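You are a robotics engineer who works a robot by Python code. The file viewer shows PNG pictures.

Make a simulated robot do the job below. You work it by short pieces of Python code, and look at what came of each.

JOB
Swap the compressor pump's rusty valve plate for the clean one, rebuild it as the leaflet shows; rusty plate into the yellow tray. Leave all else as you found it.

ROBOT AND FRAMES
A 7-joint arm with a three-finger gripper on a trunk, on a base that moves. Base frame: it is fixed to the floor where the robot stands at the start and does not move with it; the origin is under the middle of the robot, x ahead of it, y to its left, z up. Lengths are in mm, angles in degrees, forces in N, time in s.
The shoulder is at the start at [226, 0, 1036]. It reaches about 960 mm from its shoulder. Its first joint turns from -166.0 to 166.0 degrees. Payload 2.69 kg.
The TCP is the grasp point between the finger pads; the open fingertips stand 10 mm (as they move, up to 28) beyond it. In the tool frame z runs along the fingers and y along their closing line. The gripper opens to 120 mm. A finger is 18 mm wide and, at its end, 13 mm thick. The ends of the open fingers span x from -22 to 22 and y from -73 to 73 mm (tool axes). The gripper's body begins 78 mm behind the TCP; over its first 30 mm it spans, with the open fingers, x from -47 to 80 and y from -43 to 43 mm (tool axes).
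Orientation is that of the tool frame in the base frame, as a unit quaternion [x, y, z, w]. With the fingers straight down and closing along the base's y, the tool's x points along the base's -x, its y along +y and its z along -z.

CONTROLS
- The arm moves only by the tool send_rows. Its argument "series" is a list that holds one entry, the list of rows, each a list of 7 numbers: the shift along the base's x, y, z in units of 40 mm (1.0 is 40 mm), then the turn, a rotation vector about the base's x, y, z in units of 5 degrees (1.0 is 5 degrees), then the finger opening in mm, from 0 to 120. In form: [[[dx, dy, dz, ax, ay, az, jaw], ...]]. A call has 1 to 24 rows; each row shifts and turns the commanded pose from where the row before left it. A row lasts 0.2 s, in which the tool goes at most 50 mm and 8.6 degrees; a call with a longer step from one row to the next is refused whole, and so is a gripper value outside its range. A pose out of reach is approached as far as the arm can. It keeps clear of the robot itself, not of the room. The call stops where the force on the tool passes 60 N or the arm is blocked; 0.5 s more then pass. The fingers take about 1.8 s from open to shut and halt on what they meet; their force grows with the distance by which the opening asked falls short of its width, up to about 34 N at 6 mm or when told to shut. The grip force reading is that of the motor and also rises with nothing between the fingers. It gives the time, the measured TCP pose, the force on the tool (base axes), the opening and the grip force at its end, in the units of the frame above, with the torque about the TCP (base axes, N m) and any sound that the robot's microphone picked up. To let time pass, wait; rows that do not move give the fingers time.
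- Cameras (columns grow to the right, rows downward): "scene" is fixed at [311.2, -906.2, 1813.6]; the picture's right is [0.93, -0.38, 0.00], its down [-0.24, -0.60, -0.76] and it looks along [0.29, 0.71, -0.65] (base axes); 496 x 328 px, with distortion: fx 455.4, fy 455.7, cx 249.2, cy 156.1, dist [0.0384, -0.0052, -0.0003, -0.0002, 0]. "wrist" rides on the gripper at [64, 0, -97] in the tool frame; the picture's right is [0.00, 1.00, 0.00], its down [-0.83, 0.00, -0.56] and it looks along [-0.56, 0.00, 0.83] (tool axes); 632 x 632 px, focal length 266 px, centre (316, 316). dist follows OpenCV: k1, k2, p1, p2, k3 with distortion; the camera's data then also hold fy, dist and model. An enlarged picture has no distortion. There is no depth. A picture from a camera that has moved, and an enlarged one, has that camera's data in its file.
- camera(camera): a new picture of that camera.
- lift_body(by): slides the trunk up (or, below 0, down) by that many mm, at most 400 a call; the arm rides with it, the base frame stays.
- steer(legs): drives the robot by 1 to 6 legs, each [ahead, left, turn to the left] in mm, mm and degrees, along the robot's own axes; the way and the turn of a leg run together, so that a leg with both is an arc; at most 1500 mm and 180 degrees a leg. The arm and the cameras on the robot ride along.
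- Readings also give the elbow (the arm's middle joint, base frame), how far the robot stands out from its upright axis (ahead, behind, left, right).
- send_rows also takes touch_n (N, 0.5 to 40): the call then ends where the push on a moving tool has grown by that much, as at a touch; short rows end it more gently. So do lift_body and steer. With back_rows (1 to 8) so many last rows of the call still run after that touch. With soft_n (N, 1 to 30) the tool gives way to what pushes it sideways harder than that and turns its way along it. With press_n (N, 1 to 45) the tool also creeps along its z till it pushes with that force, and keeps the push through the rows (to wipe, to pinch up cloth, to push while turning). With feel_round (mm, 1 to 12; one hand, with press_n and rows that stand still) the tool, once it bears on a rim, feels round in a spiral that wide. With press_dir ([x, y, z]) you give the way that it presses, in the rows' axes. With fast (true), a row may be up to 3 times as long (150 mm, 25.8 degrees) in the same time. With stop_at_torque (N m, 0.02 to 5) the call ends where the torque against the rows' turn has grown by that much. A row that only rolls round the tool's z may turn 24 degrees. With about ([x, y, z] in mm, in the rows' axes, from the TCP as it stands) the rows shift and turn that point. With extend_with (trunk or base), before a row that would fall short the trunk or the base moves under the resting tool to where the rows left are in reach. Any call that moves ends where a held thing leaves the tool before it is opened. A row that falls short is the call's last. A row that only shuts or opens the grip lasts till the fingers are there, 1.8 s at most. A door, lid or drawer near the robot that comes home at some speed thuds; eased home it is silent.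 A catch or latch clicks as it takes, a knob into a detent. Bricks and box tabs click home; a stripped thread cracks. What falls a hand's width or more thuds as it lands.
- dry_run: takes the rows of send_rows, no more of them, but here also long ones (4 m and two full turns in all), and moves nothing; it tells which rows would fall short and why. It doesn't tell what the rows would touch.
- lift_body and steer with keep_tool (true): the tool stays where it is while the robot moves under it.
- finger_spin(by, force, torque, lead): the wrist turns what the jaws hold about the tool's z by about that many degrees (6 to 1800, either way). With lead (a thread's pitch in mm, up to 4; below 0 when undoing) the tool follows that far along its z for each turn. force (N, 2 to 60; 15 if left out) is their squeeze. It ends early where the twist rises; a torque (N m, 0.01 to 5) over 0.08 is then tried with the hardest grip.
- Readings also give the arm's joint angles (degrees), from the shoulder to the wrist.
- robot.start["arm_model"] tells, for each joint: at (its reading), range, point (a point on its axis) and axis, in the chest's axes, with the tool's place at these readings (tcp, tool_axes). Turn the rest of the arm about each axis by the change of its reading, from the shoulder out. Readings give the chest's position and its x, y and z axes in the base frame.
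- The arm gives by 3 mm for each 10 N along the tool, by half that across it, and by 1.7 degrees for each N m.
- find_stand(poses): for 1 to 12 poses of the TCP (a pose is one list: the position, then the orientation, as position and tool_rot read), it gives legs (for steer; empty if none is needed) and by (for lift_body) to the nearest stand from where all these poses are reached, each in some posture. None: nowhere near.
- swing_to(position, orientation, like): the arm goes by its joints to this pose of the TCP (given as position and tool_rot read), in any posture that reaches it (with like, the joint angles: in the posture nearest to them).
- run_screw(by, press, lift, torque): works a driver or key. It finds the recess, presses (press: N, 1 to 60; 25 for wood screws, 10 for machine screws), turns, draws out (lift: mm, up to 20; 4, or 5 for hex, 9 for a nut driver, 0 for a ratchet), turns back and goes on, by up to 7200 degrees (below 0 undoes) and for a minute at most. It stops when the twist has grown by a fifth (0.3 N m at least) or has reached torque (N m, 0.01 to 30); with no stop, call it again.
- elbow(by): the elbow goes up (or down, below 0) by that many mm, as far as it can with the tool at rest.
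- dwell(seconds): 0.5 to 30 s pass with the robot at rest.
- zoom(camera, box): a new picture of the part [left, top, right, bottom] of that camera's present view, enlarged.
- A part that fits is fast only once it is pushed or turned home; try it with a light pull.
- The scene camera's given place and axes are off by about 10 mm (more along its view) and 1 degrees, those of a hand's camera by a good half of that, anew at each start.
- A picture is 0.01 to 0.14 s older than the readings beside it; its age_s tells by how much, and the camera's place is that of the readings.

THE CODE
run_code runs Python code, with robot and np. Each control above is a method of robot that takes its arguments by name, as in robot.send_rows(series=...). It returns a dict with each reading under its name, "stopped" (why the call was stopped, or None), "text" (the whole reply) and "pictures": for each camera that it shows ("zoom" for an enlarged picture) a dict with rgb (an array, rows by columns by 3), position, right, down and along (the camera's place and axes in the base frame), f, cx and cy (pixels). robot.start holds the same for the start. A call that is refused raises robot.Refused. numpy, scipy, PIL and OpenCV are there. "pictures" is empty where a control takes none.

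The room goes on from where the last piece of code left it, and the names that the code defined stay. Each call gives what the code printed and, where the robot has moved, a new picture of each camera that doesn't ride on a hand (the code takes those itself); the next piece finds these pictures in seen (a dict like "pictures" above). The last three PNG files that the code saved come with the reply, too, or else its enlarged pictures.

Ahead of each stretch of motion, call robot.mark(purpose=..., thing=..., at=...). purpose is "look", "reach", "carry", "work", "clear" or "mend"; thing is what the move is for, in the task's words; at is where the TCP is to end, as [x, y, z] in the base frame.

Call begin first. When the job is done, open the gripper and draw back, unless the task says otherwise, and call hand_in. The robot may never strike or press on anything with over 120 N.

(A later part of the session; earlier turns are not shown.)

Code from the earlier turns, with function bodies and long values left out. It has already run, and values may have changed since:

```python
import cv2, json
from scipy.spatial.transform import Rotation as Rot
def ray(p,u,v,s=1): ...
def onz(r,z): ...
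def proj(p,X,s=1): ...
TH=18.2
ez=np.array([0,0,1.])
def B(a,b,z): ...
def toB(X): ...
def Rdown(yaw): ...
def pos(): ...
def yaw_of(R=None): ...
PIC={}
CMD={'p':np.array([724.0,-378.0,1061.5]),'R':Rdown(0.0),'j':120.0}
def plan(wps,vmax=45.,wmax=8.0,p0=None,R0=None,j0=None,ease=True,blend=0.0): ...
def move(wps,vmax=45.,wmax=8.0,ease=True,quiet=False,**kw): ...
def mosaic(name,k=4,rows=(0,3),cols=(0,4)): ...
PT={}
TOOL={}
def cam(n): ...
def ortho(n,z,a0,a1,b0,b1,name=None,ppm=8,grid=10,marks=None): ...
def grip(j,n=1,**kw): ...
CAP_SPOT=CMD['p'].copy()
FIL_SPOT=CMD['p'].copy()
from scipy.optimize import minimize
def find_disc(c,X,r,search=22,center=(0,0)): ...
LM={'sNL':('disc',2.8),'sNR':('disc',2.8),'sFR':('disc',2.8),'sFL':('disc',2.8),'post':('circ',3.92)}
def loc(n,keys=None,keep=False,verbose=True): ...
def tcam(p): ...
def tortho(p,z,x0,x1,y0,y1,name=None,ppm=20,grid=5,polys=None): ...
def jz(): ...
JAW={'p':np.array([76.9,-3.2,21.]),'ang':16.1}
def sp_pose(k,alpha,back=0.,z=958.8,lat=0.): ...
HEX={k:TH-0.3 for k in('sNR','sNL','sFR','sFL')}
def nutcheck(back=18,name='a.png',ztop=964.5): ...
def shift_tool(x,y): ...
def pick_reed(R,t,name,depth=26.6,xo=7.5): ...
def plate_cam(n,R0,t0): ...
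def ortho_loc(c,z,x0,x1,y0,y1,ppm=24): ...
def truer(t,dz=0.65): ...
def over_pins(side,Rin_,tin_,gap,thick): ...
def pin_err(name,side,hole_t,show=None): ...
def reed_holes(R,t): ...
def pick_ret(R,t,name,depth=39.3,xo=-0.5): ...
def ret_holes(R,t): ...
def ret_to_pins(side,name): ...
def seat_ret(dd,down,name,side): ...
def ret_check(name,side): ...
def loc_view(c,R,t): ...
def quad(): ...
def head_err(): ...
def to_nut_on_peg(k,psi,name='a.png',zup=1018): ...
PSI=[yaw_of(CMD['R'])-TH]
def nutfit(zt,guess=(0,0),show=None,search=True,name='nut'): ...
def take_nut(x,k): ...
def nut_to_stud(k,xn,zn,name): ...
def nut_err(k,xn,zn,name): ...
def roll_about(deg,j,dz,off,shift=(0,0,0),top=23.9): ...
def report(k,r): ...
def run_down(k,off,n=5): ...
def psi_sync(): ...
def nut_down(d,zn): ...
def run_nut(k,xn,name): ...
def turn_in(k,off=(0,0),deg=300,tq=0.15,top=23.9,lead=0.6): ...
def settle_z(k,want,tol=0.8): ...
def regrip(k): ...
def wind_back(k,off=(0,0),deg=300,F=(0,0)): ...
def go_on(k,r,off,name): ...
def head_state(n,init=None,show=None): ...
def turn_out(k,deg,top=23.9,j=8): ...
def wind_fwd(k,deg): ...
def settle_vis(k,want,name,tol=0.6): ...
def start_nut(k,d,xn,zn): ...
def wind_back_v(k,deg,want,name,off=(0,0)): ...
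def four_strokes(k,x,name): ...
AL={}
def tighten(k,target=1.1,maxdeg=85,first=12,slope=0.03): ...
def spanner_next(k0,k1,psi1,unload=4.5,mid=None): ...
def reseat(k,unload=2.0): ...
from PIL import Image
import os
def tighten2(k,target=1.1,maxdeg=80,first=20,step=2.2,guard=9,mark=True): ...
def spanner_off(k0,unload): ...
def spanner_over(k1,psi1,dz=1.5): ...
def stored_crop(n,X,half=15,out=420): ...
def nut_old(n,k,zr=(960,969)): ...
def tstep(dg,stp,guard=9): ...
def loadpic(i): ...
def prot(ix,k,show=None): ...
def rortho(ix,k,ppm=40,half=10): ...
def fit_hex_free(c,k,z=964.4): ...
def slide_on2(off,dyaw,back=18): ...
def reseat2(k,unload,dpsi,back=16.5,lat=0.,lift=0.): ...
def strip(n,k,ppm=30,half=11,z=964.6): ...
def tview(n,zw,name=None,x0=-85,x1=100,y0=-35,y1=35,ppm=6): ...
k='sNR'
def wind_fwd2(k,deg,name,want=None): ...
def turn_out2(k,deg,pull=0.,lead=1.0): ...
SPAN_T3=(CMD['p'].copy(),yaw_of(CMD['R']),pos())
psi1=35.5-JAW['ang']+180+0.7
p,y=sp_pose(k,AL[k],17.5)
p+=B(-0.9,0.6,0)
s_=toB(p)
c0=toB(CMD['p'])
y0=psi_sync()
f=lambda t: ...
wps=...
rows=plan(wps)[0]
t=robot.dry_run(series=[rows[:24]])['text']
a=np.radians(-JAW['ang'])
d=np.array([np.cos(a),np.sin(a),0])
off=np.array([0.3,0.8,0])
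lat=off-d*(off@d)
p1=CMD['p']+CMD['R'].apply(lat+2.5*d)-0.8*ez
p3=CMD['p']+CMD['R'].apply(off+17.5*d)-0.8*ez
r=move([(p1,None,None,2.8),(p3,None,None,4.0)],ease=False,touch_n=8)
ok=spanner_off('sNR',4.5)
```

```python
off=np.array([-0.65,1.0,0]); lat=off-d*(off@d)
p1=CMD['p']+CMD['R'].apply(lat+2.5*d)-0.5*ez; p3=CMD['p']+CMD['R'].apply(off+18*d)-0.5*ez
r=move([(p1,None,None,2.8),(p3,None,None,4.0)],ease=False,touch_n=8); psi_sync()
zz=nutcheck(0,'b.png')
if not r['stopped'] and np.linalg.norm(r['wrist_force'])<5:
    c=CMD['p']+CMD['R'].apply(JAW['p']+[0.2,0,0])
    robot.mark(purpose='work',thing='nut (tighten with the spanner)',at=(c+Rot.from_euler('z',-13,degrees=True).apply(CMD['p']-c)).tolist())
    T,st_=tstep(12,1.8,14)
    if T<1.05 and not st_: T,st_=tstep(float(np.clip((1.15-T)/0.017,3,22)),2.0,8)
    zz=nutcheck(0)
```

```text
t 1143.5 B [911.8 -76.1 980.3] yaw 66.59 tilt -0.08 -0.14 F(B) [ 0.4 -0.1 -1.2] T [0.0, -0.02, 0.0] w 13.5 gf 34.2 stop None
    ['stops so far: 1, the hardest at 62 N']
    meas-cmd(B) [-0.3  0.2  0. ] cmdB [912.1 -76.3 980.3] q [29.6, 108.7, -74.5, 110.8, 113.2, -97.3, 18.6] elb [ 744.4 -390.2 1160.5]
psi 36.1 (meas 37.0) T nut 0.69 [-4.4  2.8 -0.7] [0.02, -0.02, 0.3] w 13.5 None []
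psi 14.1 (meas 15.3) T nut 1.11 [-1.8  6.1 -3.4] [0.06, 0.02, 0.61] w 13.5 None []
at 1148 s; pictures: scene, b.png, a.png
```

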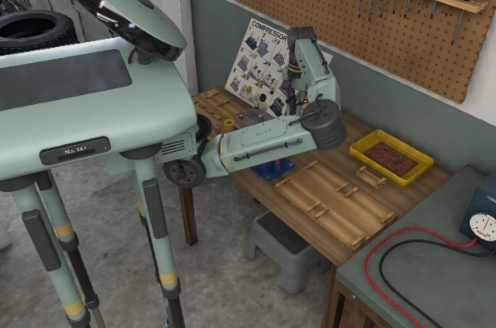

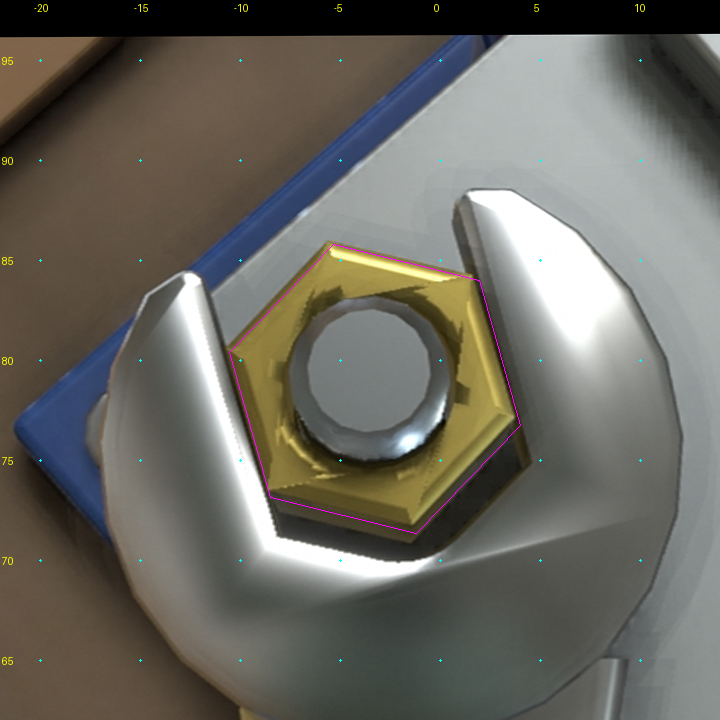

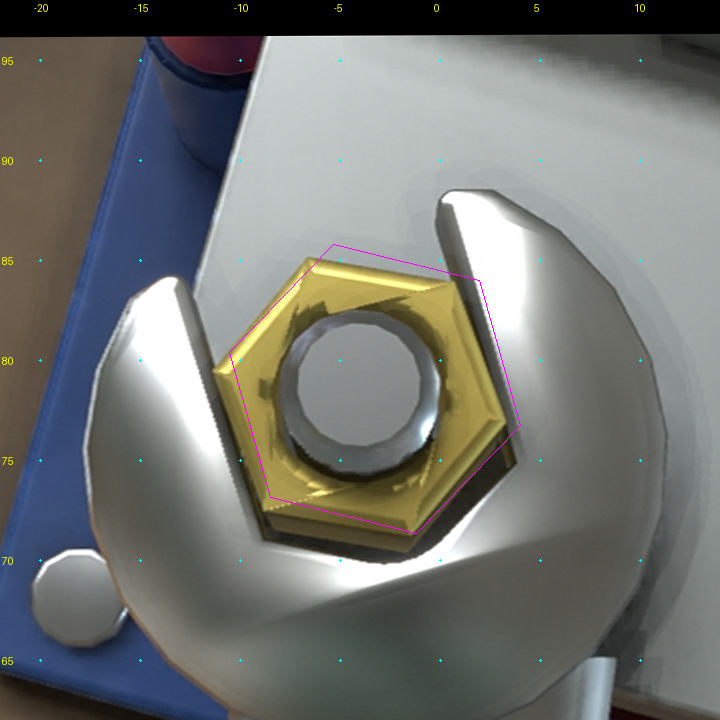

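```python
AL['sFR']=TH+PSI[0]+180+JAW['ang']
ok=spanner_off('sFR',4.5); print(HEX)
if ok:
    pS=SPAN_T3[0].copy(); yS=107.8; psi_sync(); c0=toB(CMD['p']); sB=toB(pS); y0=PSI[0]; f=lambda t: TH+y0+t*(yS-TH-y0)
    wps=[(B(c0[0],c0[1],1014),None,None,18),(B(975,-270,1008),f(.55)),(B(sB[0]-6,sB[1]+8,895),f(.98)),(B(sB[0]+0.3,sB[1],853),yS,None,16)]
    rows=plan(wps)[0]; print(len(rows),robot.dry_run(series=[rows[:24]])['text'],c0)
    robot.mark(purpose='carry',thing='spanner (back to its cradle)',at=pS.tolist())
    move(wps); psi_sync(); mosaic('m210')
    W_=Image.new('RGB',(1400,700))
    for i_,n_ in enumerate(['m210','m195']): W_.paste(Image.fromarray(PIC[n_]['rgb'][0:1400,564:1964]).resize((700,700),Image.LANCZOS),(700*i_,0))
    W_.save('a.png')
```

```text
left on nut: 0.05
t 1149.8 B [950.3 -99.9 980.6] yaw 37.09 tilt -0.23 -0.12 F(B) [-0.5  0.2 -1.5] T [-0.02, 0.0, -0.03] w 13.5 gf 34.1 stop None
    ['stops so far: 1, the hardest at 62 N']
{'sNR': np.float64(36.92195648297269), 'sNL': np.float64(42.82494846997412), 'sFR': np.float64(34.73374924071763), 'sFL': np.float64(25.54476824709056)}
15 every row is in reach [949.5 -99.2 980.3]
t 1153.1 B [1022.4 -383.3  854.2] yaw 108.14 tilt 0.08 -0.51 F(B) [ 0.6 -0.9 -1.7] T [0.02, -0.04, 0.01] w 13.5 gf 34.0 stop None
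    ['stops so far: 1, the hardest at 62 N']
    meas-cmd(B) [-0.1 -0.2  1.2] cmdB [1022.5 -383.1  853. ] q [47.1, 93.2, -85.2, 85.6, 92.4, -95.0, -69.5] elb [ 672.7 -474.3 1057.2]
at 1153 s; pictures: scene, a.png
```

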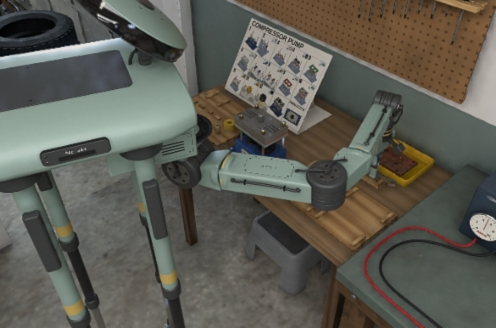

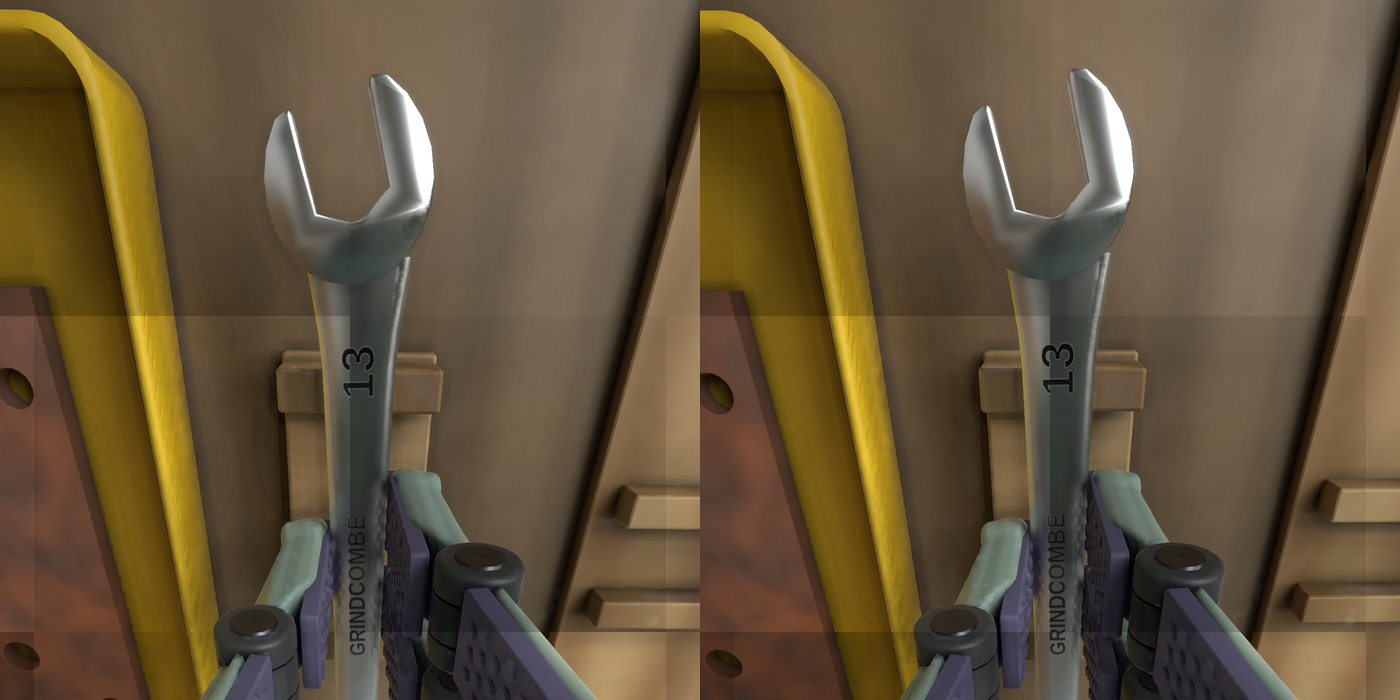

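```python
p=CMD['p'].copy(); p[2]=842.5; p2=p.copy(); p2[2]=836.5
r=move([(p,None,None,5.3),(p2,None,None,2.0)],ease=False,touch_n=3)
if pos()[2]<842.3:
    robot.mark(purpose='clear',thing='spanner',at=(CMD['p']+30*ez).tolist())
    r=grip(26); mosaic('m211'); Image.fromarray(PIC['m211']['rgb'][0:1800,364:2164]).resize((700,700),Image.LANCZOS).save('a.png')
print([toB(x) if isinstance(x,np.ndarray) and x.shape==(3,) else x for x in (FIL_SPOT if isinstance(FIL_SPOT,tuple) else [FIL_SPOT])])
print([toB(x) if isinstance(x,np.ndarray) and x.shape==(3,) else x for x in (CAP_SPOT if isinstance(CAP_SPOT,tuple) else [CAP_SPOT])])
print(LM, toB(PT['post']))
for n_ in ['m4','m5','m6','m7','m8','m9']:
    p_=PIC[n_]; print(n_, np.round(toB(p_['tcp']),1).tolist(), 'psi %.0f'%(yaw_of(p_['R'])-TH), 'w',p_['w'])
```

```text
t 1154.7 B [1022.6 -385.5  840.6] yaw 108.14 tilt 0.20 -0.28 F(B) [-0.1 -0.3  0. ] T [0.06, 0.02, -0.04] w 13.5 gf 34.1 stop stopped in row 5: the force on the tool changed by as much as was asked; the commanded pose now lies on the row's line, as far along as the tool got
    ['stops so far: 1, the hardest at 62 N']
    meas-cmd(B) [ 0.  -2.3  0. ] cmdB [1022.5 -383.1  840.6] q [47.2, 91.9, -85.7, 85.8, 91.3, -94.3, -69.5] elb [ 672.3 -472.9 1045. ]
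t 1155.5 B [1022.6 -385.5  840.5] yaw 108.14 tilt 0.20 -0.28 F(B) [-0.   0.5 -0.1] T [0.01, 0.01, -0.01] w 26.4 gf 0.0 stop None
    ['mean force: [0.12, -0.28, 0.22]', 'stops so far: 1, the hardest at 62 N']
    meas-cmd(B) [ 0.  -2.3 -0.1] cmdB [1022.5 -383.1  840.6] q [47.2, 91.9, -85.7, 85.8, 91.3, -94.3, -69.5] elb [ 672.3 -472.9 1045. ]
[array([848. , 125. , 843.5])]
[array([912.7, 124.9, 839.7])]
{'sNL': ('disc', 2.8), 'sNR': ('disc', 2.8), 'sFR': ('disc', 2.8), 'sFL': ('disc', 2.8), 'post': ('circ', 3.92)} [796.4 128.  837.6]
m4 [825.1, -74.0, 994.5] psi -0 w 67.5
m5 [850.8, 18.4, 1030.9] psi -0 w 51.9
m6 [914.5, 125.1, 901.3] psi -0 w 51.9
m7 [823.8, -71.6, 989.3] psi -0 w 60.3
m8 [848.8, 127.2, 880.1] psi 0 w 41.4
m9 [788.1, -19.9, 1002.2] psi 0 w 26.0
at 1156 s; pictures: scene, a.png
```

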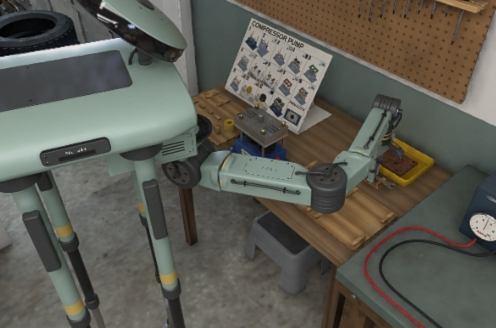

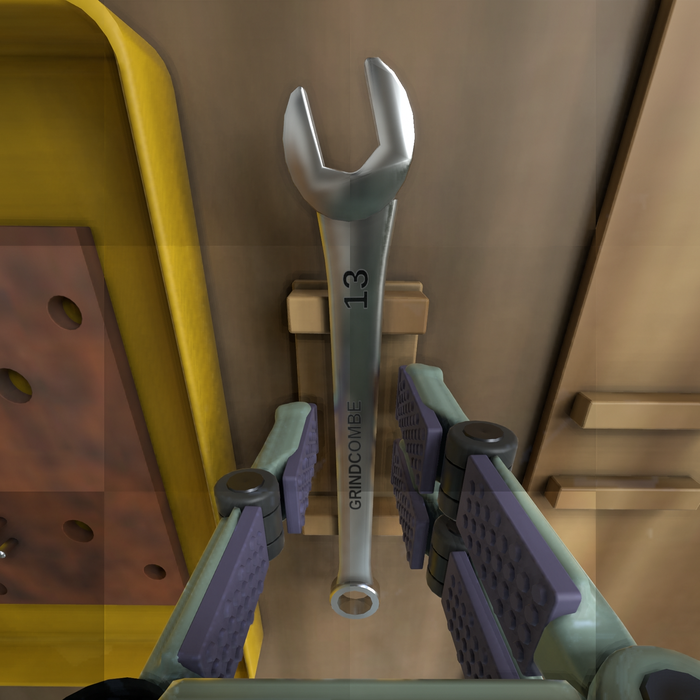

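```python
ims_=[]
for n_ in ['m191','m194']:
    ortho(n_,829.,815,950,85,165,'t.png',6,10,marks=[(848,125,21.5),(848,125,8.7),(912.7,125,26)]); ims_.append(np.array(Image.open('t.png')))
os.remove('t.png'); Image.fromarray(np.hstack(ims_)).save('a.png')
W_=Image.new('RGB',(1500,1000))
for i_,n_ in enumerate(['m4','m5','m6','m7','m8']): W_.paste(Image.fromarray(PIC[n_]['rgb'][600:1800,664:1864]).resize((500,500),Image.LANCZOS),(500*(i_%3),500*(i_//3)))
W_.save('b.png')
```

```text
at 1156 s; pictures: a.png, b.png
```

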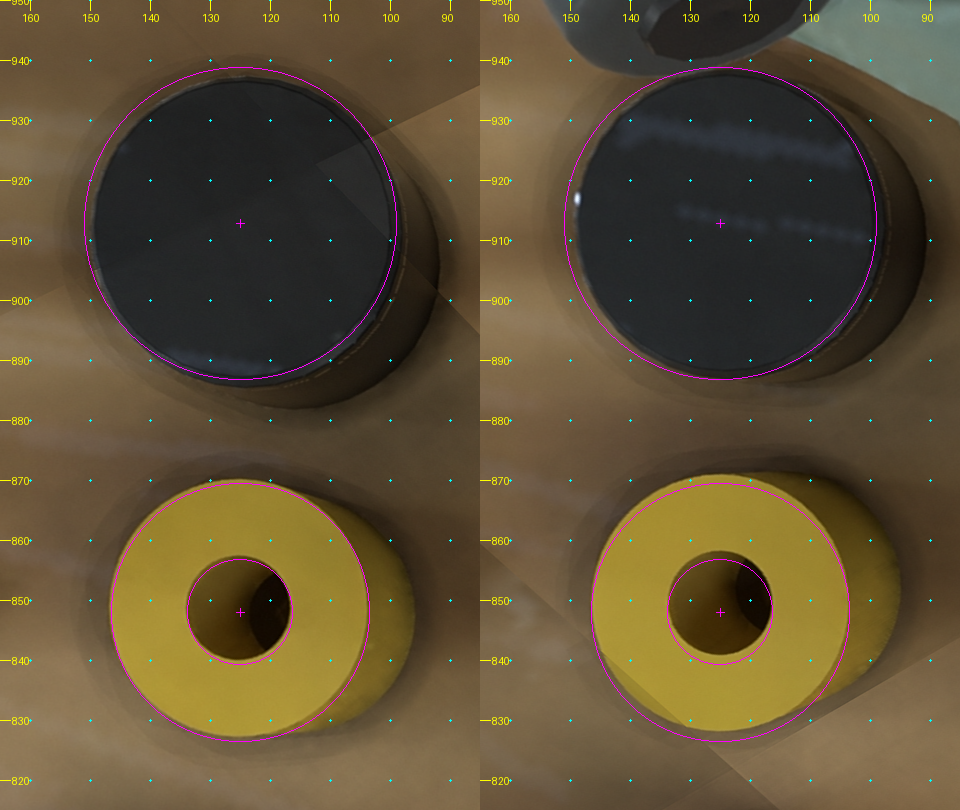

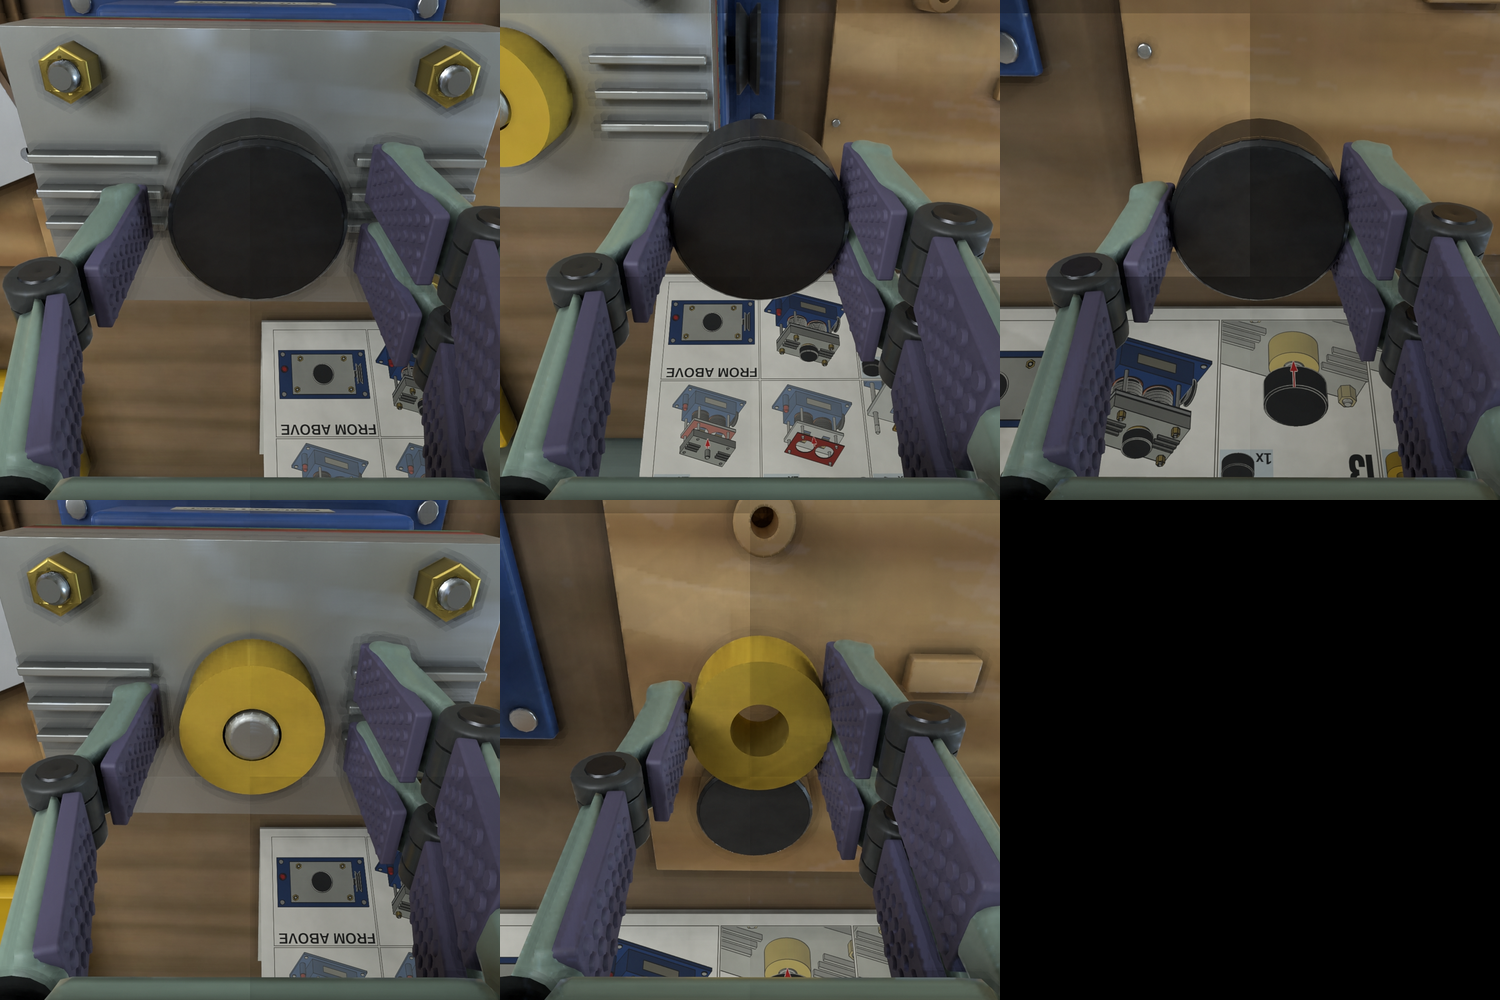

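```python
c0=toB(CMD['p']); y0=psi_sync(); f=lambda t: TH+y0+t*(0-y0)
wps=[(B(c0[0],c0[1],872),None,None,18),(B(910,-260,1012),f(.35),40),(B(850,-70,1020),f(.7),58),(B(835,48,1016),f(.9)),(B(847,100,940),f(1)),(B(847.8,125.2,868),TH,58,20)]
rows=plan(wps)[0]; print(len(rows),robot.dry_run(series=[rows[:24]])['text'])
robot.mark(purpose='reach',thing='air filter',at=B(848.8,125.2,843).tolist())
move(wps); psi_sync(); mosaic('m212'); tt=loc('m212')
zz=PIC['m212']; hz=(tt if tt is not None else pos())[2]
def circle_tool(zt,r_,guess=(0,0),box=[236,190,396,350],pic=None):
    z=pic or robot.zoom(camera='wrist',box=box)['pictures']['zoom']; c=tcam(z)
    im=cv2.GaussianBlur(c['rgb'].astype(np.float32),(0,0),1.0); an=np.linspace(0,2*np.pi,120,endpoint=False); U=np.stack([np.cos(an),np.sin(an),0*an],1)
    def samp(X):
        q=(proj(c,X)-.5).astype(np.float32)[None]; return cv2.remap(im,q[...,0],q[...,1],cv2.INTER_LINEAR)[0]
    def sc(x):
        s=0
        for rr in r_:
            X0=np.array([x[0],x[1],x[2]]); s+=np.tanh(np.linalg.norm(samp(X0+U*(rr+.2))-samp(X0+U*(rr-.2)),axis=1)/12).mean()
        return s/len(r_)-0.004*(x[2]-zt)**2
    G=[(guess[0]+a,guess[1]+b,zt) for a in np.arange(-5,5.1,.4) for b in np.arange(-5,5.1,.4)]; s=np.array([sc(g) for g in G])
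    rs=[minimize(lambda x:-sc(x),G[i],method='Nelder-Mead',options=dict(initial_simplex=np.array(G[i])+np.vstack([np.zeros(3),np.diag([.3,.3,.6])]),xatol=.02,fatol=1e-4)) for i in np.argsort(-s)[:3]]
    r=min(rs,key=lambda r:r.fun); return r.x,-r.fun,z
x_,s_,z_=circle_tool(hz-829,[21.5,8.7]); print(x_.round(2),s_,hz-829)
an=np.linspace(0,2*np.pi,49); tortho(z_,x_[2],-35,35,-35,35,'a.png',10,5,polys=[list(zip(x_[0]+q*np.cos(an),x_[1]+q*np.sin(an))) for q in(21.5,8.7)])
```

```text
21 every row is in reach
t 1160.1 B [847.6 124.7 865.7] yaw 18.53 tilt -0.05 -0.34 F(B) [ 0.3 -0.9 -0.4] T [-0.03, -0.04, 0.04] w 58.3 gf 0.1 stop None
    ['stops so far: 1, the hardest at 62 N']
    meas-cmd(B) [-0.2 -0.5 -2.3] cmdB [847.8 125.2 868. ] q [-0.6, 103.6, -88.6, 111.4, 103.3, -86.5, 93.1] elb [ 835.8 -236.5 1114.6]
m212 true [847.75, 125.34, 866.67] yaw 18.52 true-cmd [-0.05, 0.14, -1.33] true-meas [0.2 0.6 1. ] {'post': [0.2, 0.0]}
[-0.8  0.8 38.7] 0.9839559031987928 37.66897821460941
at 1160 s; pictures: scene, a.png
```

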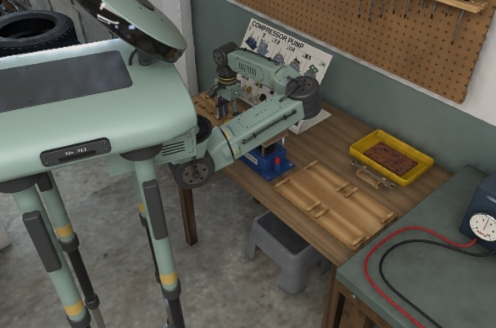

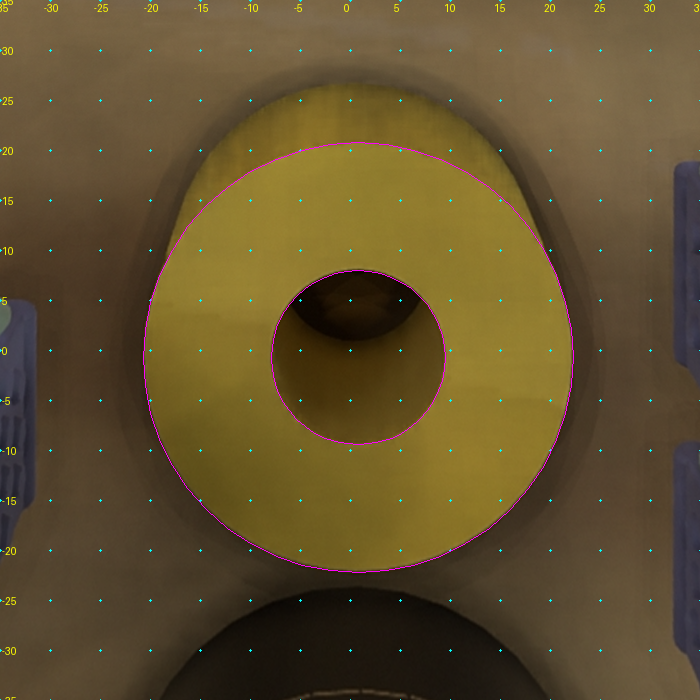

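```python
p=shift_tool(-0.6,0.1); p[2]=844.2
r=move([(p,None,54,9)],ease=False)
r=grip(38)
if 40<r['grip_width']<44:
    xf,s_,z_=circle_tool(14,[21.5,8.7]); print('filter in hand',xf.round(2),s_)
    HC=B(824.25,-72.7,979.0)   # the head's post
    c0=toB(CMD['p']); X=HC-Rdown(TH).apply([xf[0],xf[1],0]); s=toB(X); zh=979+3.5+24+xf[2]
    wps=[(B(c0[0],c0[1],872),None,None,16),(B(845,105,945),None),(B(835,50,1024),None),(B(s[0],s[1]+8,1030),None),(B(s[0]-0.5,s[1],zh),TH,None,10)]
    print(zh,robot.dry_run(series=[plan(wps)[0]])['text'])
    robot.mark(purpose='carry',thing='air filter (onto the post)',at=B(s[0],s[1],976.6+xf[2]).tolist())
    move(wps); mosaic('m213'); tt=loc('m213',keys=['sNL','sNR','sFL','sFR'])
    xf2,s_,z_=circle_tool(xf[2],[21.5,8.7],xf[:2]); print('filter in hand',xf2.round(2),s_)
    Image.fromarray(PIC['m213']['rgb'][500:1700,664:1864]).resize((900,900),Image.LANCZOS).save('a.png')
```

```text
t 1161.0 B [849.9 124.9 844.4] yaw 18.53 tilt -0.05 -0.34 F(B) [ 0.5 -0.2  0.1] T [-0.01, 0.01, 0.02] w 54.4 gf 0.1 stop None
    ['stops so far: 1, the hardest at 62 N']
    meas-cmd(B) [ 1.5 -0.4  0.2] cmdB [848.4 125.3 844.2] q [-0.7, 101.8, -90.7, 111.8, 100.8, -85.2, 93.3] elb [ 836.3 -237.2 1107.5]
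t 1161.9 B [849.9 124.8 844.4] yaw 18.53 tilt -0.04 -0.23 F(B) [-0.4 -0.2  0.8] T [0.0, 0.01, 0.01] w 41.5 gf 15.6 stop None
    ['mean force: [0.2, -0.03, -0.22]', 'stops so far: 1, the hardest at 62 N']
    meas-cmd(B) [ 1.5 -0.5  0.2] cmdB [848.4 125.3 844.2] q [-0.7, 101.8, -90.7, 111.8, 100.8, -85.2, 93.3] elb [ 836.3 -237.2 1107.5]
filter in hand [ 1.4  0.9 16.1] 0.9104536907030539
1022.5688226956364 every row is in reach
t 1164.4 B [ 826.1  -73.8 1023.5] yaw 18.53 tilt -0.05 -0.34 F(B) [0.2 0.8 0.8] T [0.0, -0.02, 0.01] w 41.5 gf 15.1 stop None
    ['stops so far: 1, the hardest at 62 N']
    meas-cmd(B) [ 1.  -0.2  0.9] cmdB [ 825.1  -73.6 1022.6] q [32.3, 106.5, -60.7, 121.4, 120.3, -104.8, 78.7] elb [ 733.4 -404.7 1150.4]
m213 true [825.76, -74.21, 1023.72] yaw 18.62 true-cmd [0.63, -0.57, 1.15] true-meas [-0.3 -0.4  0.2] {'sNL': [0.3, -0.3], 'sNR': [-0.4, 0.4]}
filter in hand [ 1.3  0.9 16.3] 0.9697486602972955
at 1164 s; pictures: scene, a.png
```

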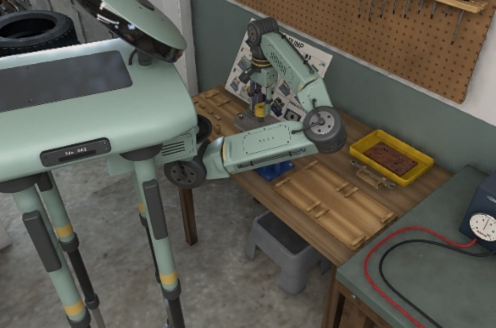

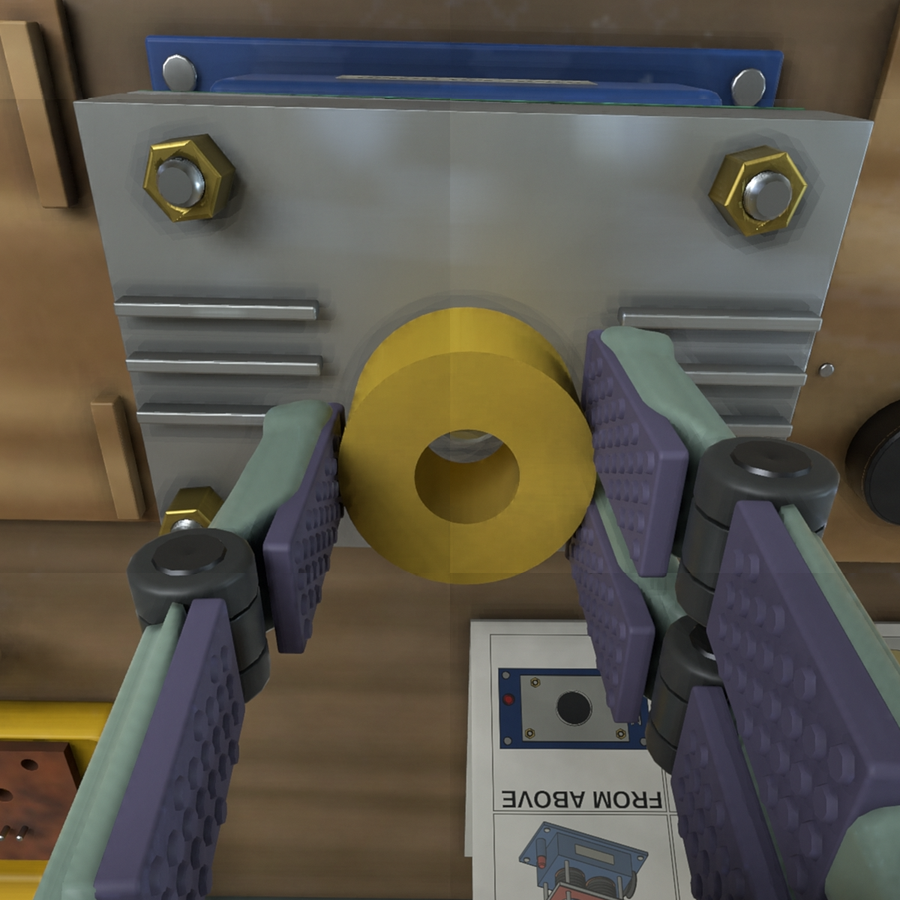

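```python
for n_ in ['m197','m208']:
    try:
        c_=cam(n_); o=find_disc(c_,HC,6.3,search=26); print(n_,o[1],toB(onz(ray(c_,*o[0]),979.0)))
    except Exception as e: print(n_,e)
ortho('m197',979.,810,840,-88,-58,'b.png',20,5,marks=[(824.25,-72.7,8.0),(824.25,-72.7,6.3)])
head_state('m213')
Rt,tt=TOOL['m213']; print('post top in tool',Rt.inv().apply(HC-tt).round(2))
zt=Rt.inv().apply(HC-tt); z_=robot.zoom(camera='wrist',box=[276,200,366,290])['pictures']['zoom']
an=np.linspace(0,2*np.pi,49); tortho(z_,zt[2],-15,15,-15,15,'a.png',24,5,polys=[list(zip(zt[0]+q*np.cos(an),zt[1]+q*np.sin(an))) for q in(8.0,6.3)])
```

```text
m197 0.5724228104805127 [824.1 -72.6 979. ]
m208 0.03270520020901296 [823.6 -73.5 979. ]
m213 c [824.16, -73.84, 952.43] psi -0.46 pitch(up at rear) 0.51 roll 1.88
   head top at studs {'NL': 953.84, 'NR': 950.27, 'FL': 954.9, 'FR': 950.7}
post top in tool [ 1.5  1.8 44.7]
at 1164 s; pictures: b.png, a.png
```

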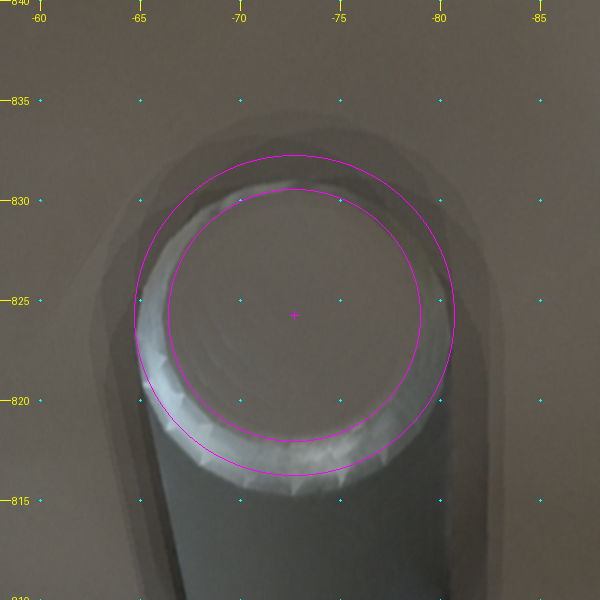

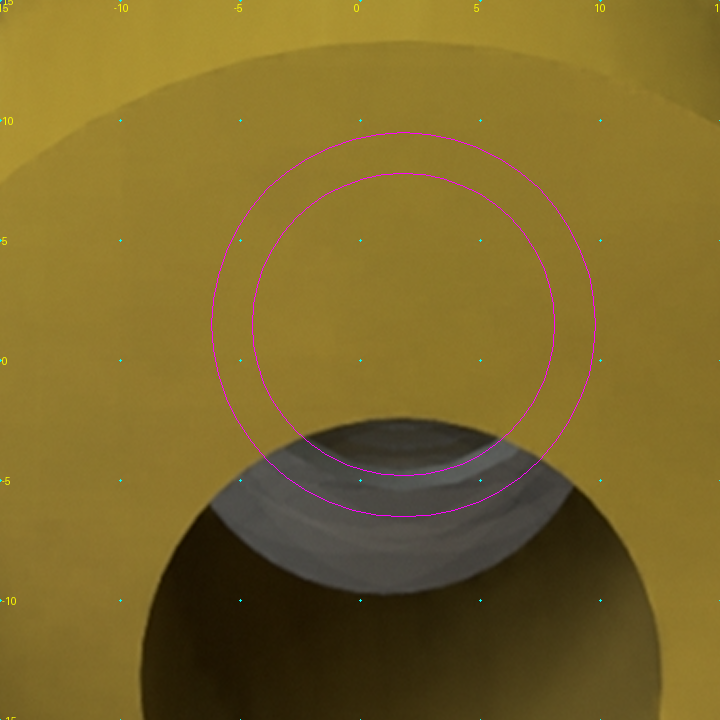

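```python
p=shift_tool(0.0,0.8); p[2]-=2.5; p2=p.copy(); p2[2]=996; p3=p.copy(); p3[2]=988.5
r=move([(p,None,None,2.5),(p2,None,None,4.5),(p3,None,None,2.0)],ease=False,touch_n=4)
mosaic('m214'); tt=loc('m214',keys=['sNL','sNR','sFL','sFR']); xf2,s_,z_=circle_tool(xf[2],[21.5,8.7],xf[:2]); print('filter in hand',xf2.round(2),s_,'top',tt[2]-xf2[2])
Image.fromarray(PIC['m214']['rgb'][500:1700,664:1864]).resize((900,900),Image.LANCZOS).save('a.png')
```

```text
t 1167.1 B [825.7 -73.  993. ] yaw 18.53 tilt -0.04 -0.23 F(B) [-0.2  0.3  1.3] T [0.02, 0.01, -0.02] w 41.5 gf 15.1 stop stopped in row 11: the force on the tool changed by as much as was asked; the commanded pose now lies on the row's line, as far along as the tool got
    ['stops so far: 1, the hardest at 62 N']
    meas-cmd(B) [ 0.6 -0.2  0. ] cmdB [825.1 -72.8 993. ] q [32.6, 104.2, -63.7, 124.4, 117.2, -102.6, 79.5] elb [ 733.8 -409.8 1135.6]
m214 true [825.86, -74.29, 993.26] yaw 18.61 true-cmd [0.73, -1.45, 0.26] true-meas [ 0.2 -1.2  0.3] {'sNL': [0.2, -0.2], 'sNR': [-0.2, 0.3]}
filter in hand [ 1.3  0.9 16.3] 0.9482894400908256 top 976.9824726994312
at 1167 s; pictures: scene, a.png
```

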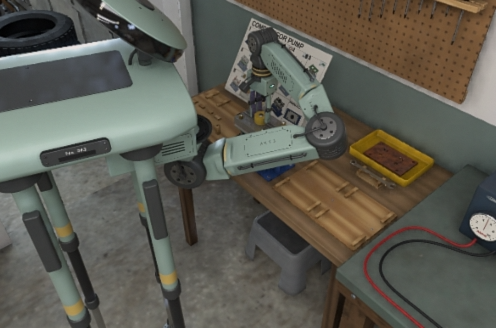

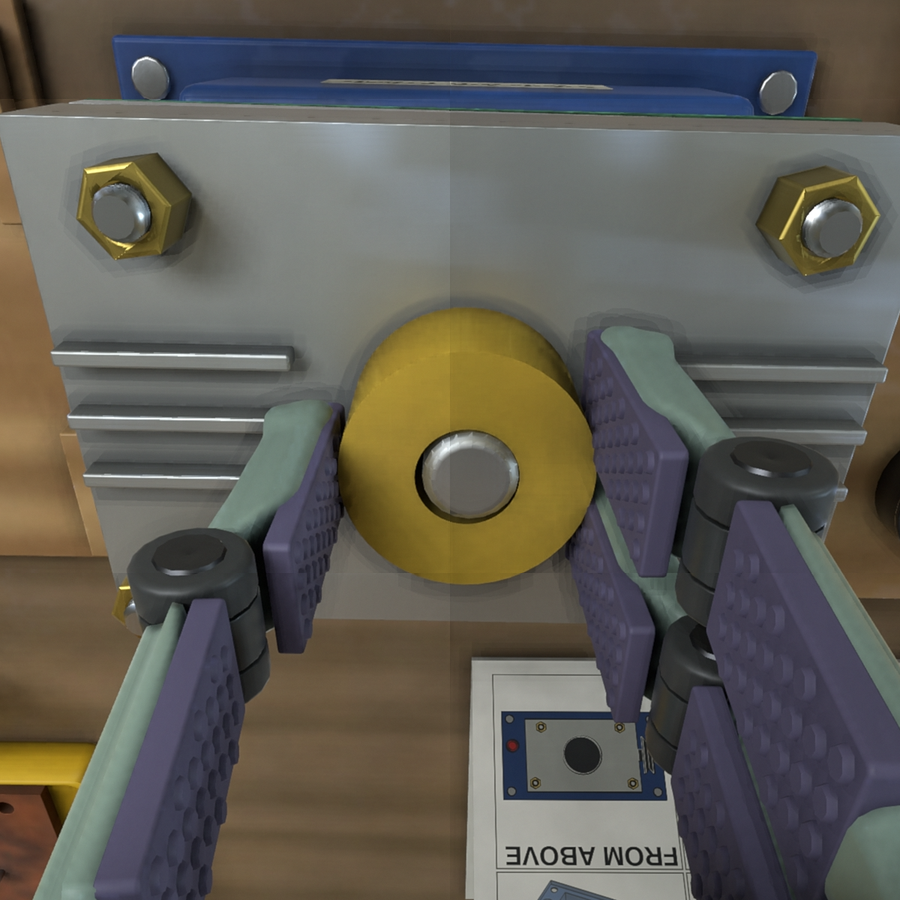

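```python
robot.mark(purpose='clear',thing='air filter',at=(CMD['p']+28*ez).tolist())
r=grip(52,quiet=True)
zf_=robot.zoom(camera='wrist',box=[236,190,396,350])['pictures']['zoom']; xf3,s_,_=circle_tool(xf[2],[21.5,8.7],xf[:2],pic=zf_); print('filter after release',xf3.round(2))
c0=toB(CMD['p'])
wps=[(B(c0[0],c0[1],1020),None,56,14),(B(860,48,1018),None,66),(B(903,108,940),None,68),(B(911.6,125.2,866),TH,68,20)]
rows=plan(wps)[0]; print(len(rows),robot.dry_run(series=[rows[:24]])['text'])
robot.mark(purpose='reach',thing='filter cap',at=B(912.5,125,839).tolist())
move(wps); mosaic('m215'); tt=loc('m215'); hz=(tt if tt is not None else pos())[2]
x_,s_,z_=circle_tool(hz-826.5,[25.0],box=[226,180,406,360]); print(x_.round(2),s_,hz-826.5)
an=np.linspace(0,2*np.pi,49); tortho(z_,x_[2],-38,38,-38,38,'a.png',10,5,polys=[list(zip(x_[0]+q*np.cos(an),x_[1]+q*np.sin(an))) for q in(26,25)])
```

```text
filter after release [ 1.3  1.  16.2]
12 every row is in reach
t 1170.4 B [912.4 123.4 867.5] yaw 18.64 tilt -0.28 -0.30 F(B) [-0.3 -0.3  0. ] T [0.0, 0.03, 0.02] w 67.7 gf 0.0 stop None
    ['stops so far: 1, the hardest at 62 N']
    meas-cmd(B) [ 0.8 -1.8  1.5] cmdB [911.6 125.2 866. ] q [-1.6, 102.5, -90.2, 100.5, 102.5, -87.7, 83.1] elb [ 839.6 -229.8 1111.2]
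no landmarks
[ 0.1  3.  40.9] 0.8636071681714425 41.0
at 1170 s; pictures: scene, a.png
```

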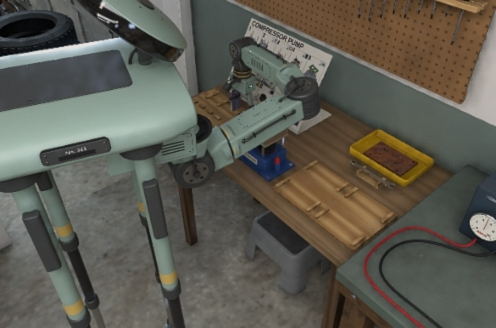

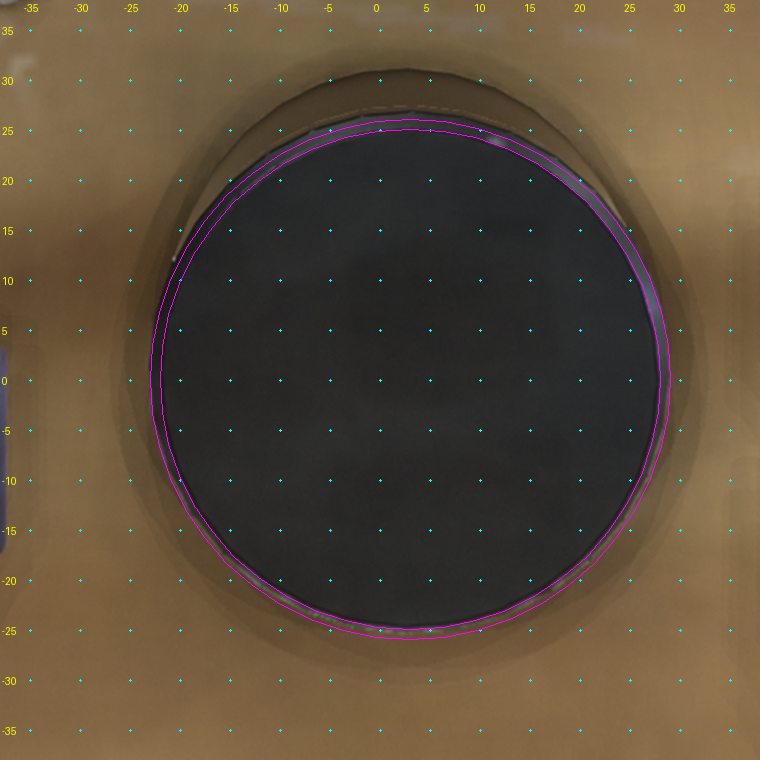

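```python
p=shift_tool(0.3,2.0); p[2]=838.2
r=move([(p,None,63,10)],ease=False)
r=grip(44)
if 50<r['grip_width']<54:
    xc,s_,z_=circle_tool(12.3,[25.0],(0,0.9),box=[216,170,416,380]); print('cap in hand',xc.round(2),s_)
    FC=B(824.4,-73.0,977.0)
    c0=toB(CMD['p']); X=FC-Rdown(TH).apply([xc[0],xc[1],0]); s=toB(X); zh=979+3+21.5+xc[2]
    wps=[(B(c0[0],c0[1],868),None,None,16),(B(900,105,945),None),(B(860,48,1020),None),(B(s[0],s[1]+8,1024),None),(B(s[0]-0.7,s[1]+0.8,zh),TH,None,10)]
    print(zh,robot.dry_run(series=[plan(wps)[0]])['text'])
    robot.mark(purpose='carry',thing='filter cap (onto the filter)',at=B(s[0],s[1],982.5+xc[2]).tolist())
    move(wps); mosaic('m216'); tt=loc('m216',keys=['sNL','sNR'])
    xc2,s_,z_=circle_tool(xc[2],[25.0],xc[:2],box=[216,170,416,380]); print('cap in hand',xc2.round(2),s_)
    Rt,tt=TOOL['m216']; print('post top in tool',Rt.inv().apply(HC-tt).round(2),'filter',Rt.inv().apply(FC-tt).round(2))
    Image.fromarray(PIC['m216']['rgb'][500:1700,664:1864]).resize((900,900),Image.LANCZOS).save('a.png')
    for n_ in ['m4','m5']:
        print(n_,circle_tool(12.3,[25.0],(0,0.9),pic=PIC[n_])[:2], toB(TOOL[n_][1]) if n_ in TOOL else None)
```

```text
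t 1171.4 B [912.9 126.2 839.5] yaw 18.64 tilt -0.39 -0.29 F(B) [ 0.4 -0.1  0.6] T [-0.01, -0.01, -0.01] w 62.4 gf 0.1 stop None
    ['stops so far: 1, the hardest at 62 N']
    meas-cmd(B) [ 1.6 -1.   1.3] cmdB [911.3 127.2 838.2] q [-2.1, 100.0, -92.4, 100.8, 99.8, -86.1, 83.7] elb [ 841.9 -226.5 1094.4]
t 1172.6 B [912.9 126.2 839.8] yaw 18.64 tilt -0.39 -0.29 F(B) [0.1 1.  0. ] T [-0.01, -0.01, 0.0] w 52.2 gf 32.7 stop None
    ['mean force: [0.15, 0.1, 0.16]', 'stops so far: 1, the hardest at 62 N']
    meas-cmd(B) [ 1.6 -1.   1.6] cmdB [911.3 127.2 838.2] q [-2.1, 100.1, -92.3, 100.8, 99.8, -86.1, 83.7] elb [ 841.9 -226.5 1094.4]
cap in hand [ 0.2  0.9 12.8] 0.8179652755461203
1016.3478481308015 every row is in reach
t 1175.2 B [ 825.2  -74.  1017. ] yaw 18.53 tilt -0.15 -0.21 F(B) [-0.7  0.2  1. ] T [-0.01, -0.01, 0.02] w 52.2 gf 32.6 stop None
    ['stops so far: 1, the hardest at 62 N']
    meas-cmd(B) [ 1.2 -0.9  0.7] cmdB [ 823.9  -73.1 1016.3] q [33.4, 107.6, -62.0, 122.1, 120.6, -102.8, 78.0] elb [ 723.8 -408.9 1156.1]
m216 true [825.06, -75.31, 1016.75] yaw 18.57 true-cmd [1.13, -2.18, 0.4] true-meas [-0.1 -1.3 -0.3] {'sNL': [-0.1, -0.1], 'sNR': [-0.1, 0.1]}
cap in hand [ 0.1  0.8 13.4] 0.8039377206089675
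post top in tool [ 0.7  2.8 37.7] filter [ 0.5  2.5 39.7]
m4 (array([ 1.4,  0.4, 11.9]), np.float64(0.8445004843151326)) [826.1 -73.3 995.1]
m5 (array([ 0.9,  0.7, 12.6]), np.float64(0.8732244091190192)) [ 851.    19.2 1031.5]
at 1175 s; pictures: scene, a.png
```

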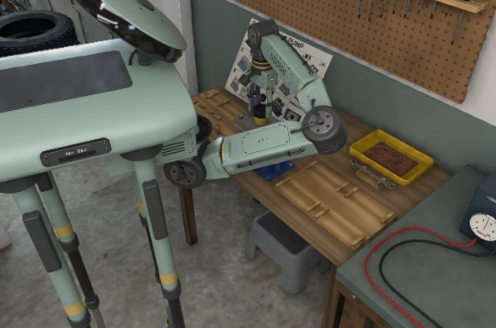

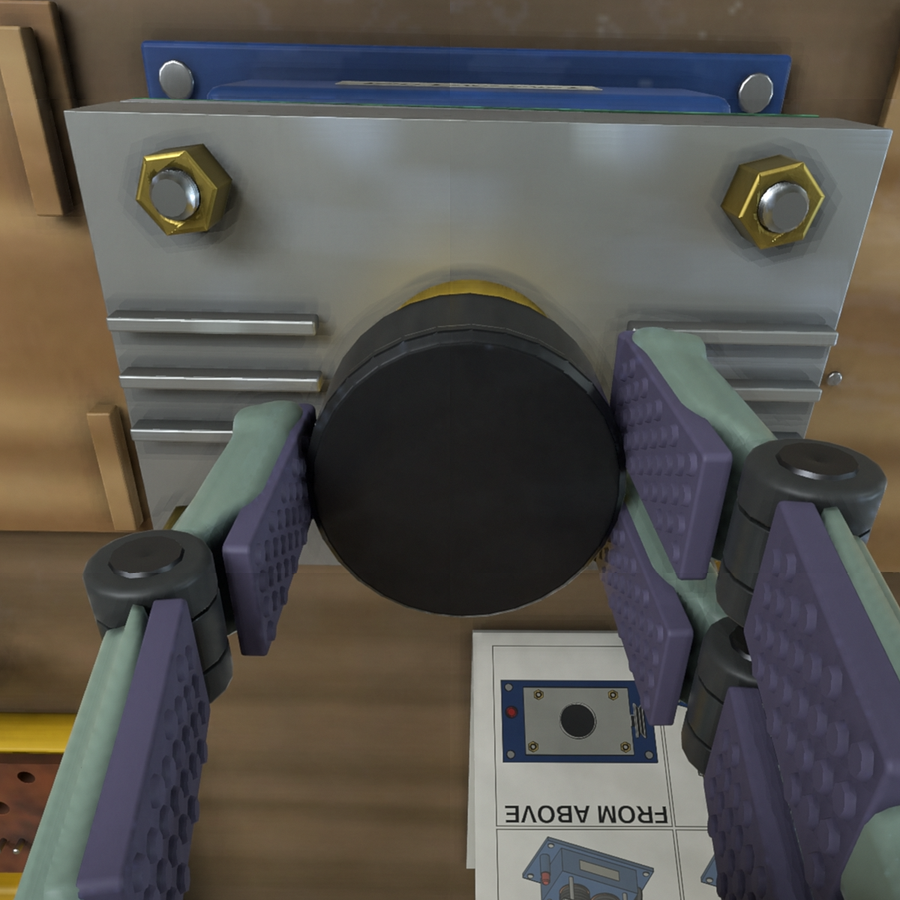

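```python
p=shift_tool(0.4,1.75); p[2]-=2.0; p2=p.copy(); p2[2]=1002; p3=p.copy(); p3[2]=992
r=move([(p,None,None,2.5),(p2,None,None,3.5),(p3,None,None,2.0)],ease=False,touch_n=5)
mosaic('m217'); tt=loc('m217',keys=['sNL','sNR']); xc2,s_,z_=circle_tool(xc[2],[25.0],xc[:2],box=[216,170,416,380]); print('cap in hand',xc2.round(2),s_,'top',tt[2]-xc2[2])
Rt,tt=TOOL['m217']; print('post top in tool',Rt.inv().apply(HC-tt).round(2))
Image.fromarray(PIC['m217']['rgb'][500:1700,664:1864]).resize((900,900),Image.LANCZOS).save('a.png')
```

```text
t 1177.8 B [824.6 -72.4 995.8] yaw 18.53 tilt -0.24 -0.08 F(B) [-1.4 -1.8 -0.8] T [-0.08, 0.0, 0.02] w 52.2 gf 32.9 stop stopped in row 10: the force on the tool changed by as much as was asked; the commanded pose now lies on the row's line, as far along as the tool got
    ['heard: snap', 'stops so far: 1, the hardest at 62 N']
    meas-cmd(B) [ 1. -1.  0.] cmdB [823.5 -71.4 995.8] q [33.3, 106.2, -64.1, 124.2, 118.6, -101.2, 78.8] elb [ 730.5 -410.9 1145.7]
m217 true [824.22, -73.71, 996.08] yaw 18.55 true-cmd [0.69, -2.33, 0.28] true-meas [-0.3 -1.4  0.3] {'sNL': [-0.1, -0.0], 'sNR': [-0.1, 0.0]}
cap in hand [ 0.2  0.8 12.8] 0.7949640048789014 top 983.229184455793
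post top in tool [-0.1  1.  17.1]
at 1178 s; pictures: scene, a.png
```

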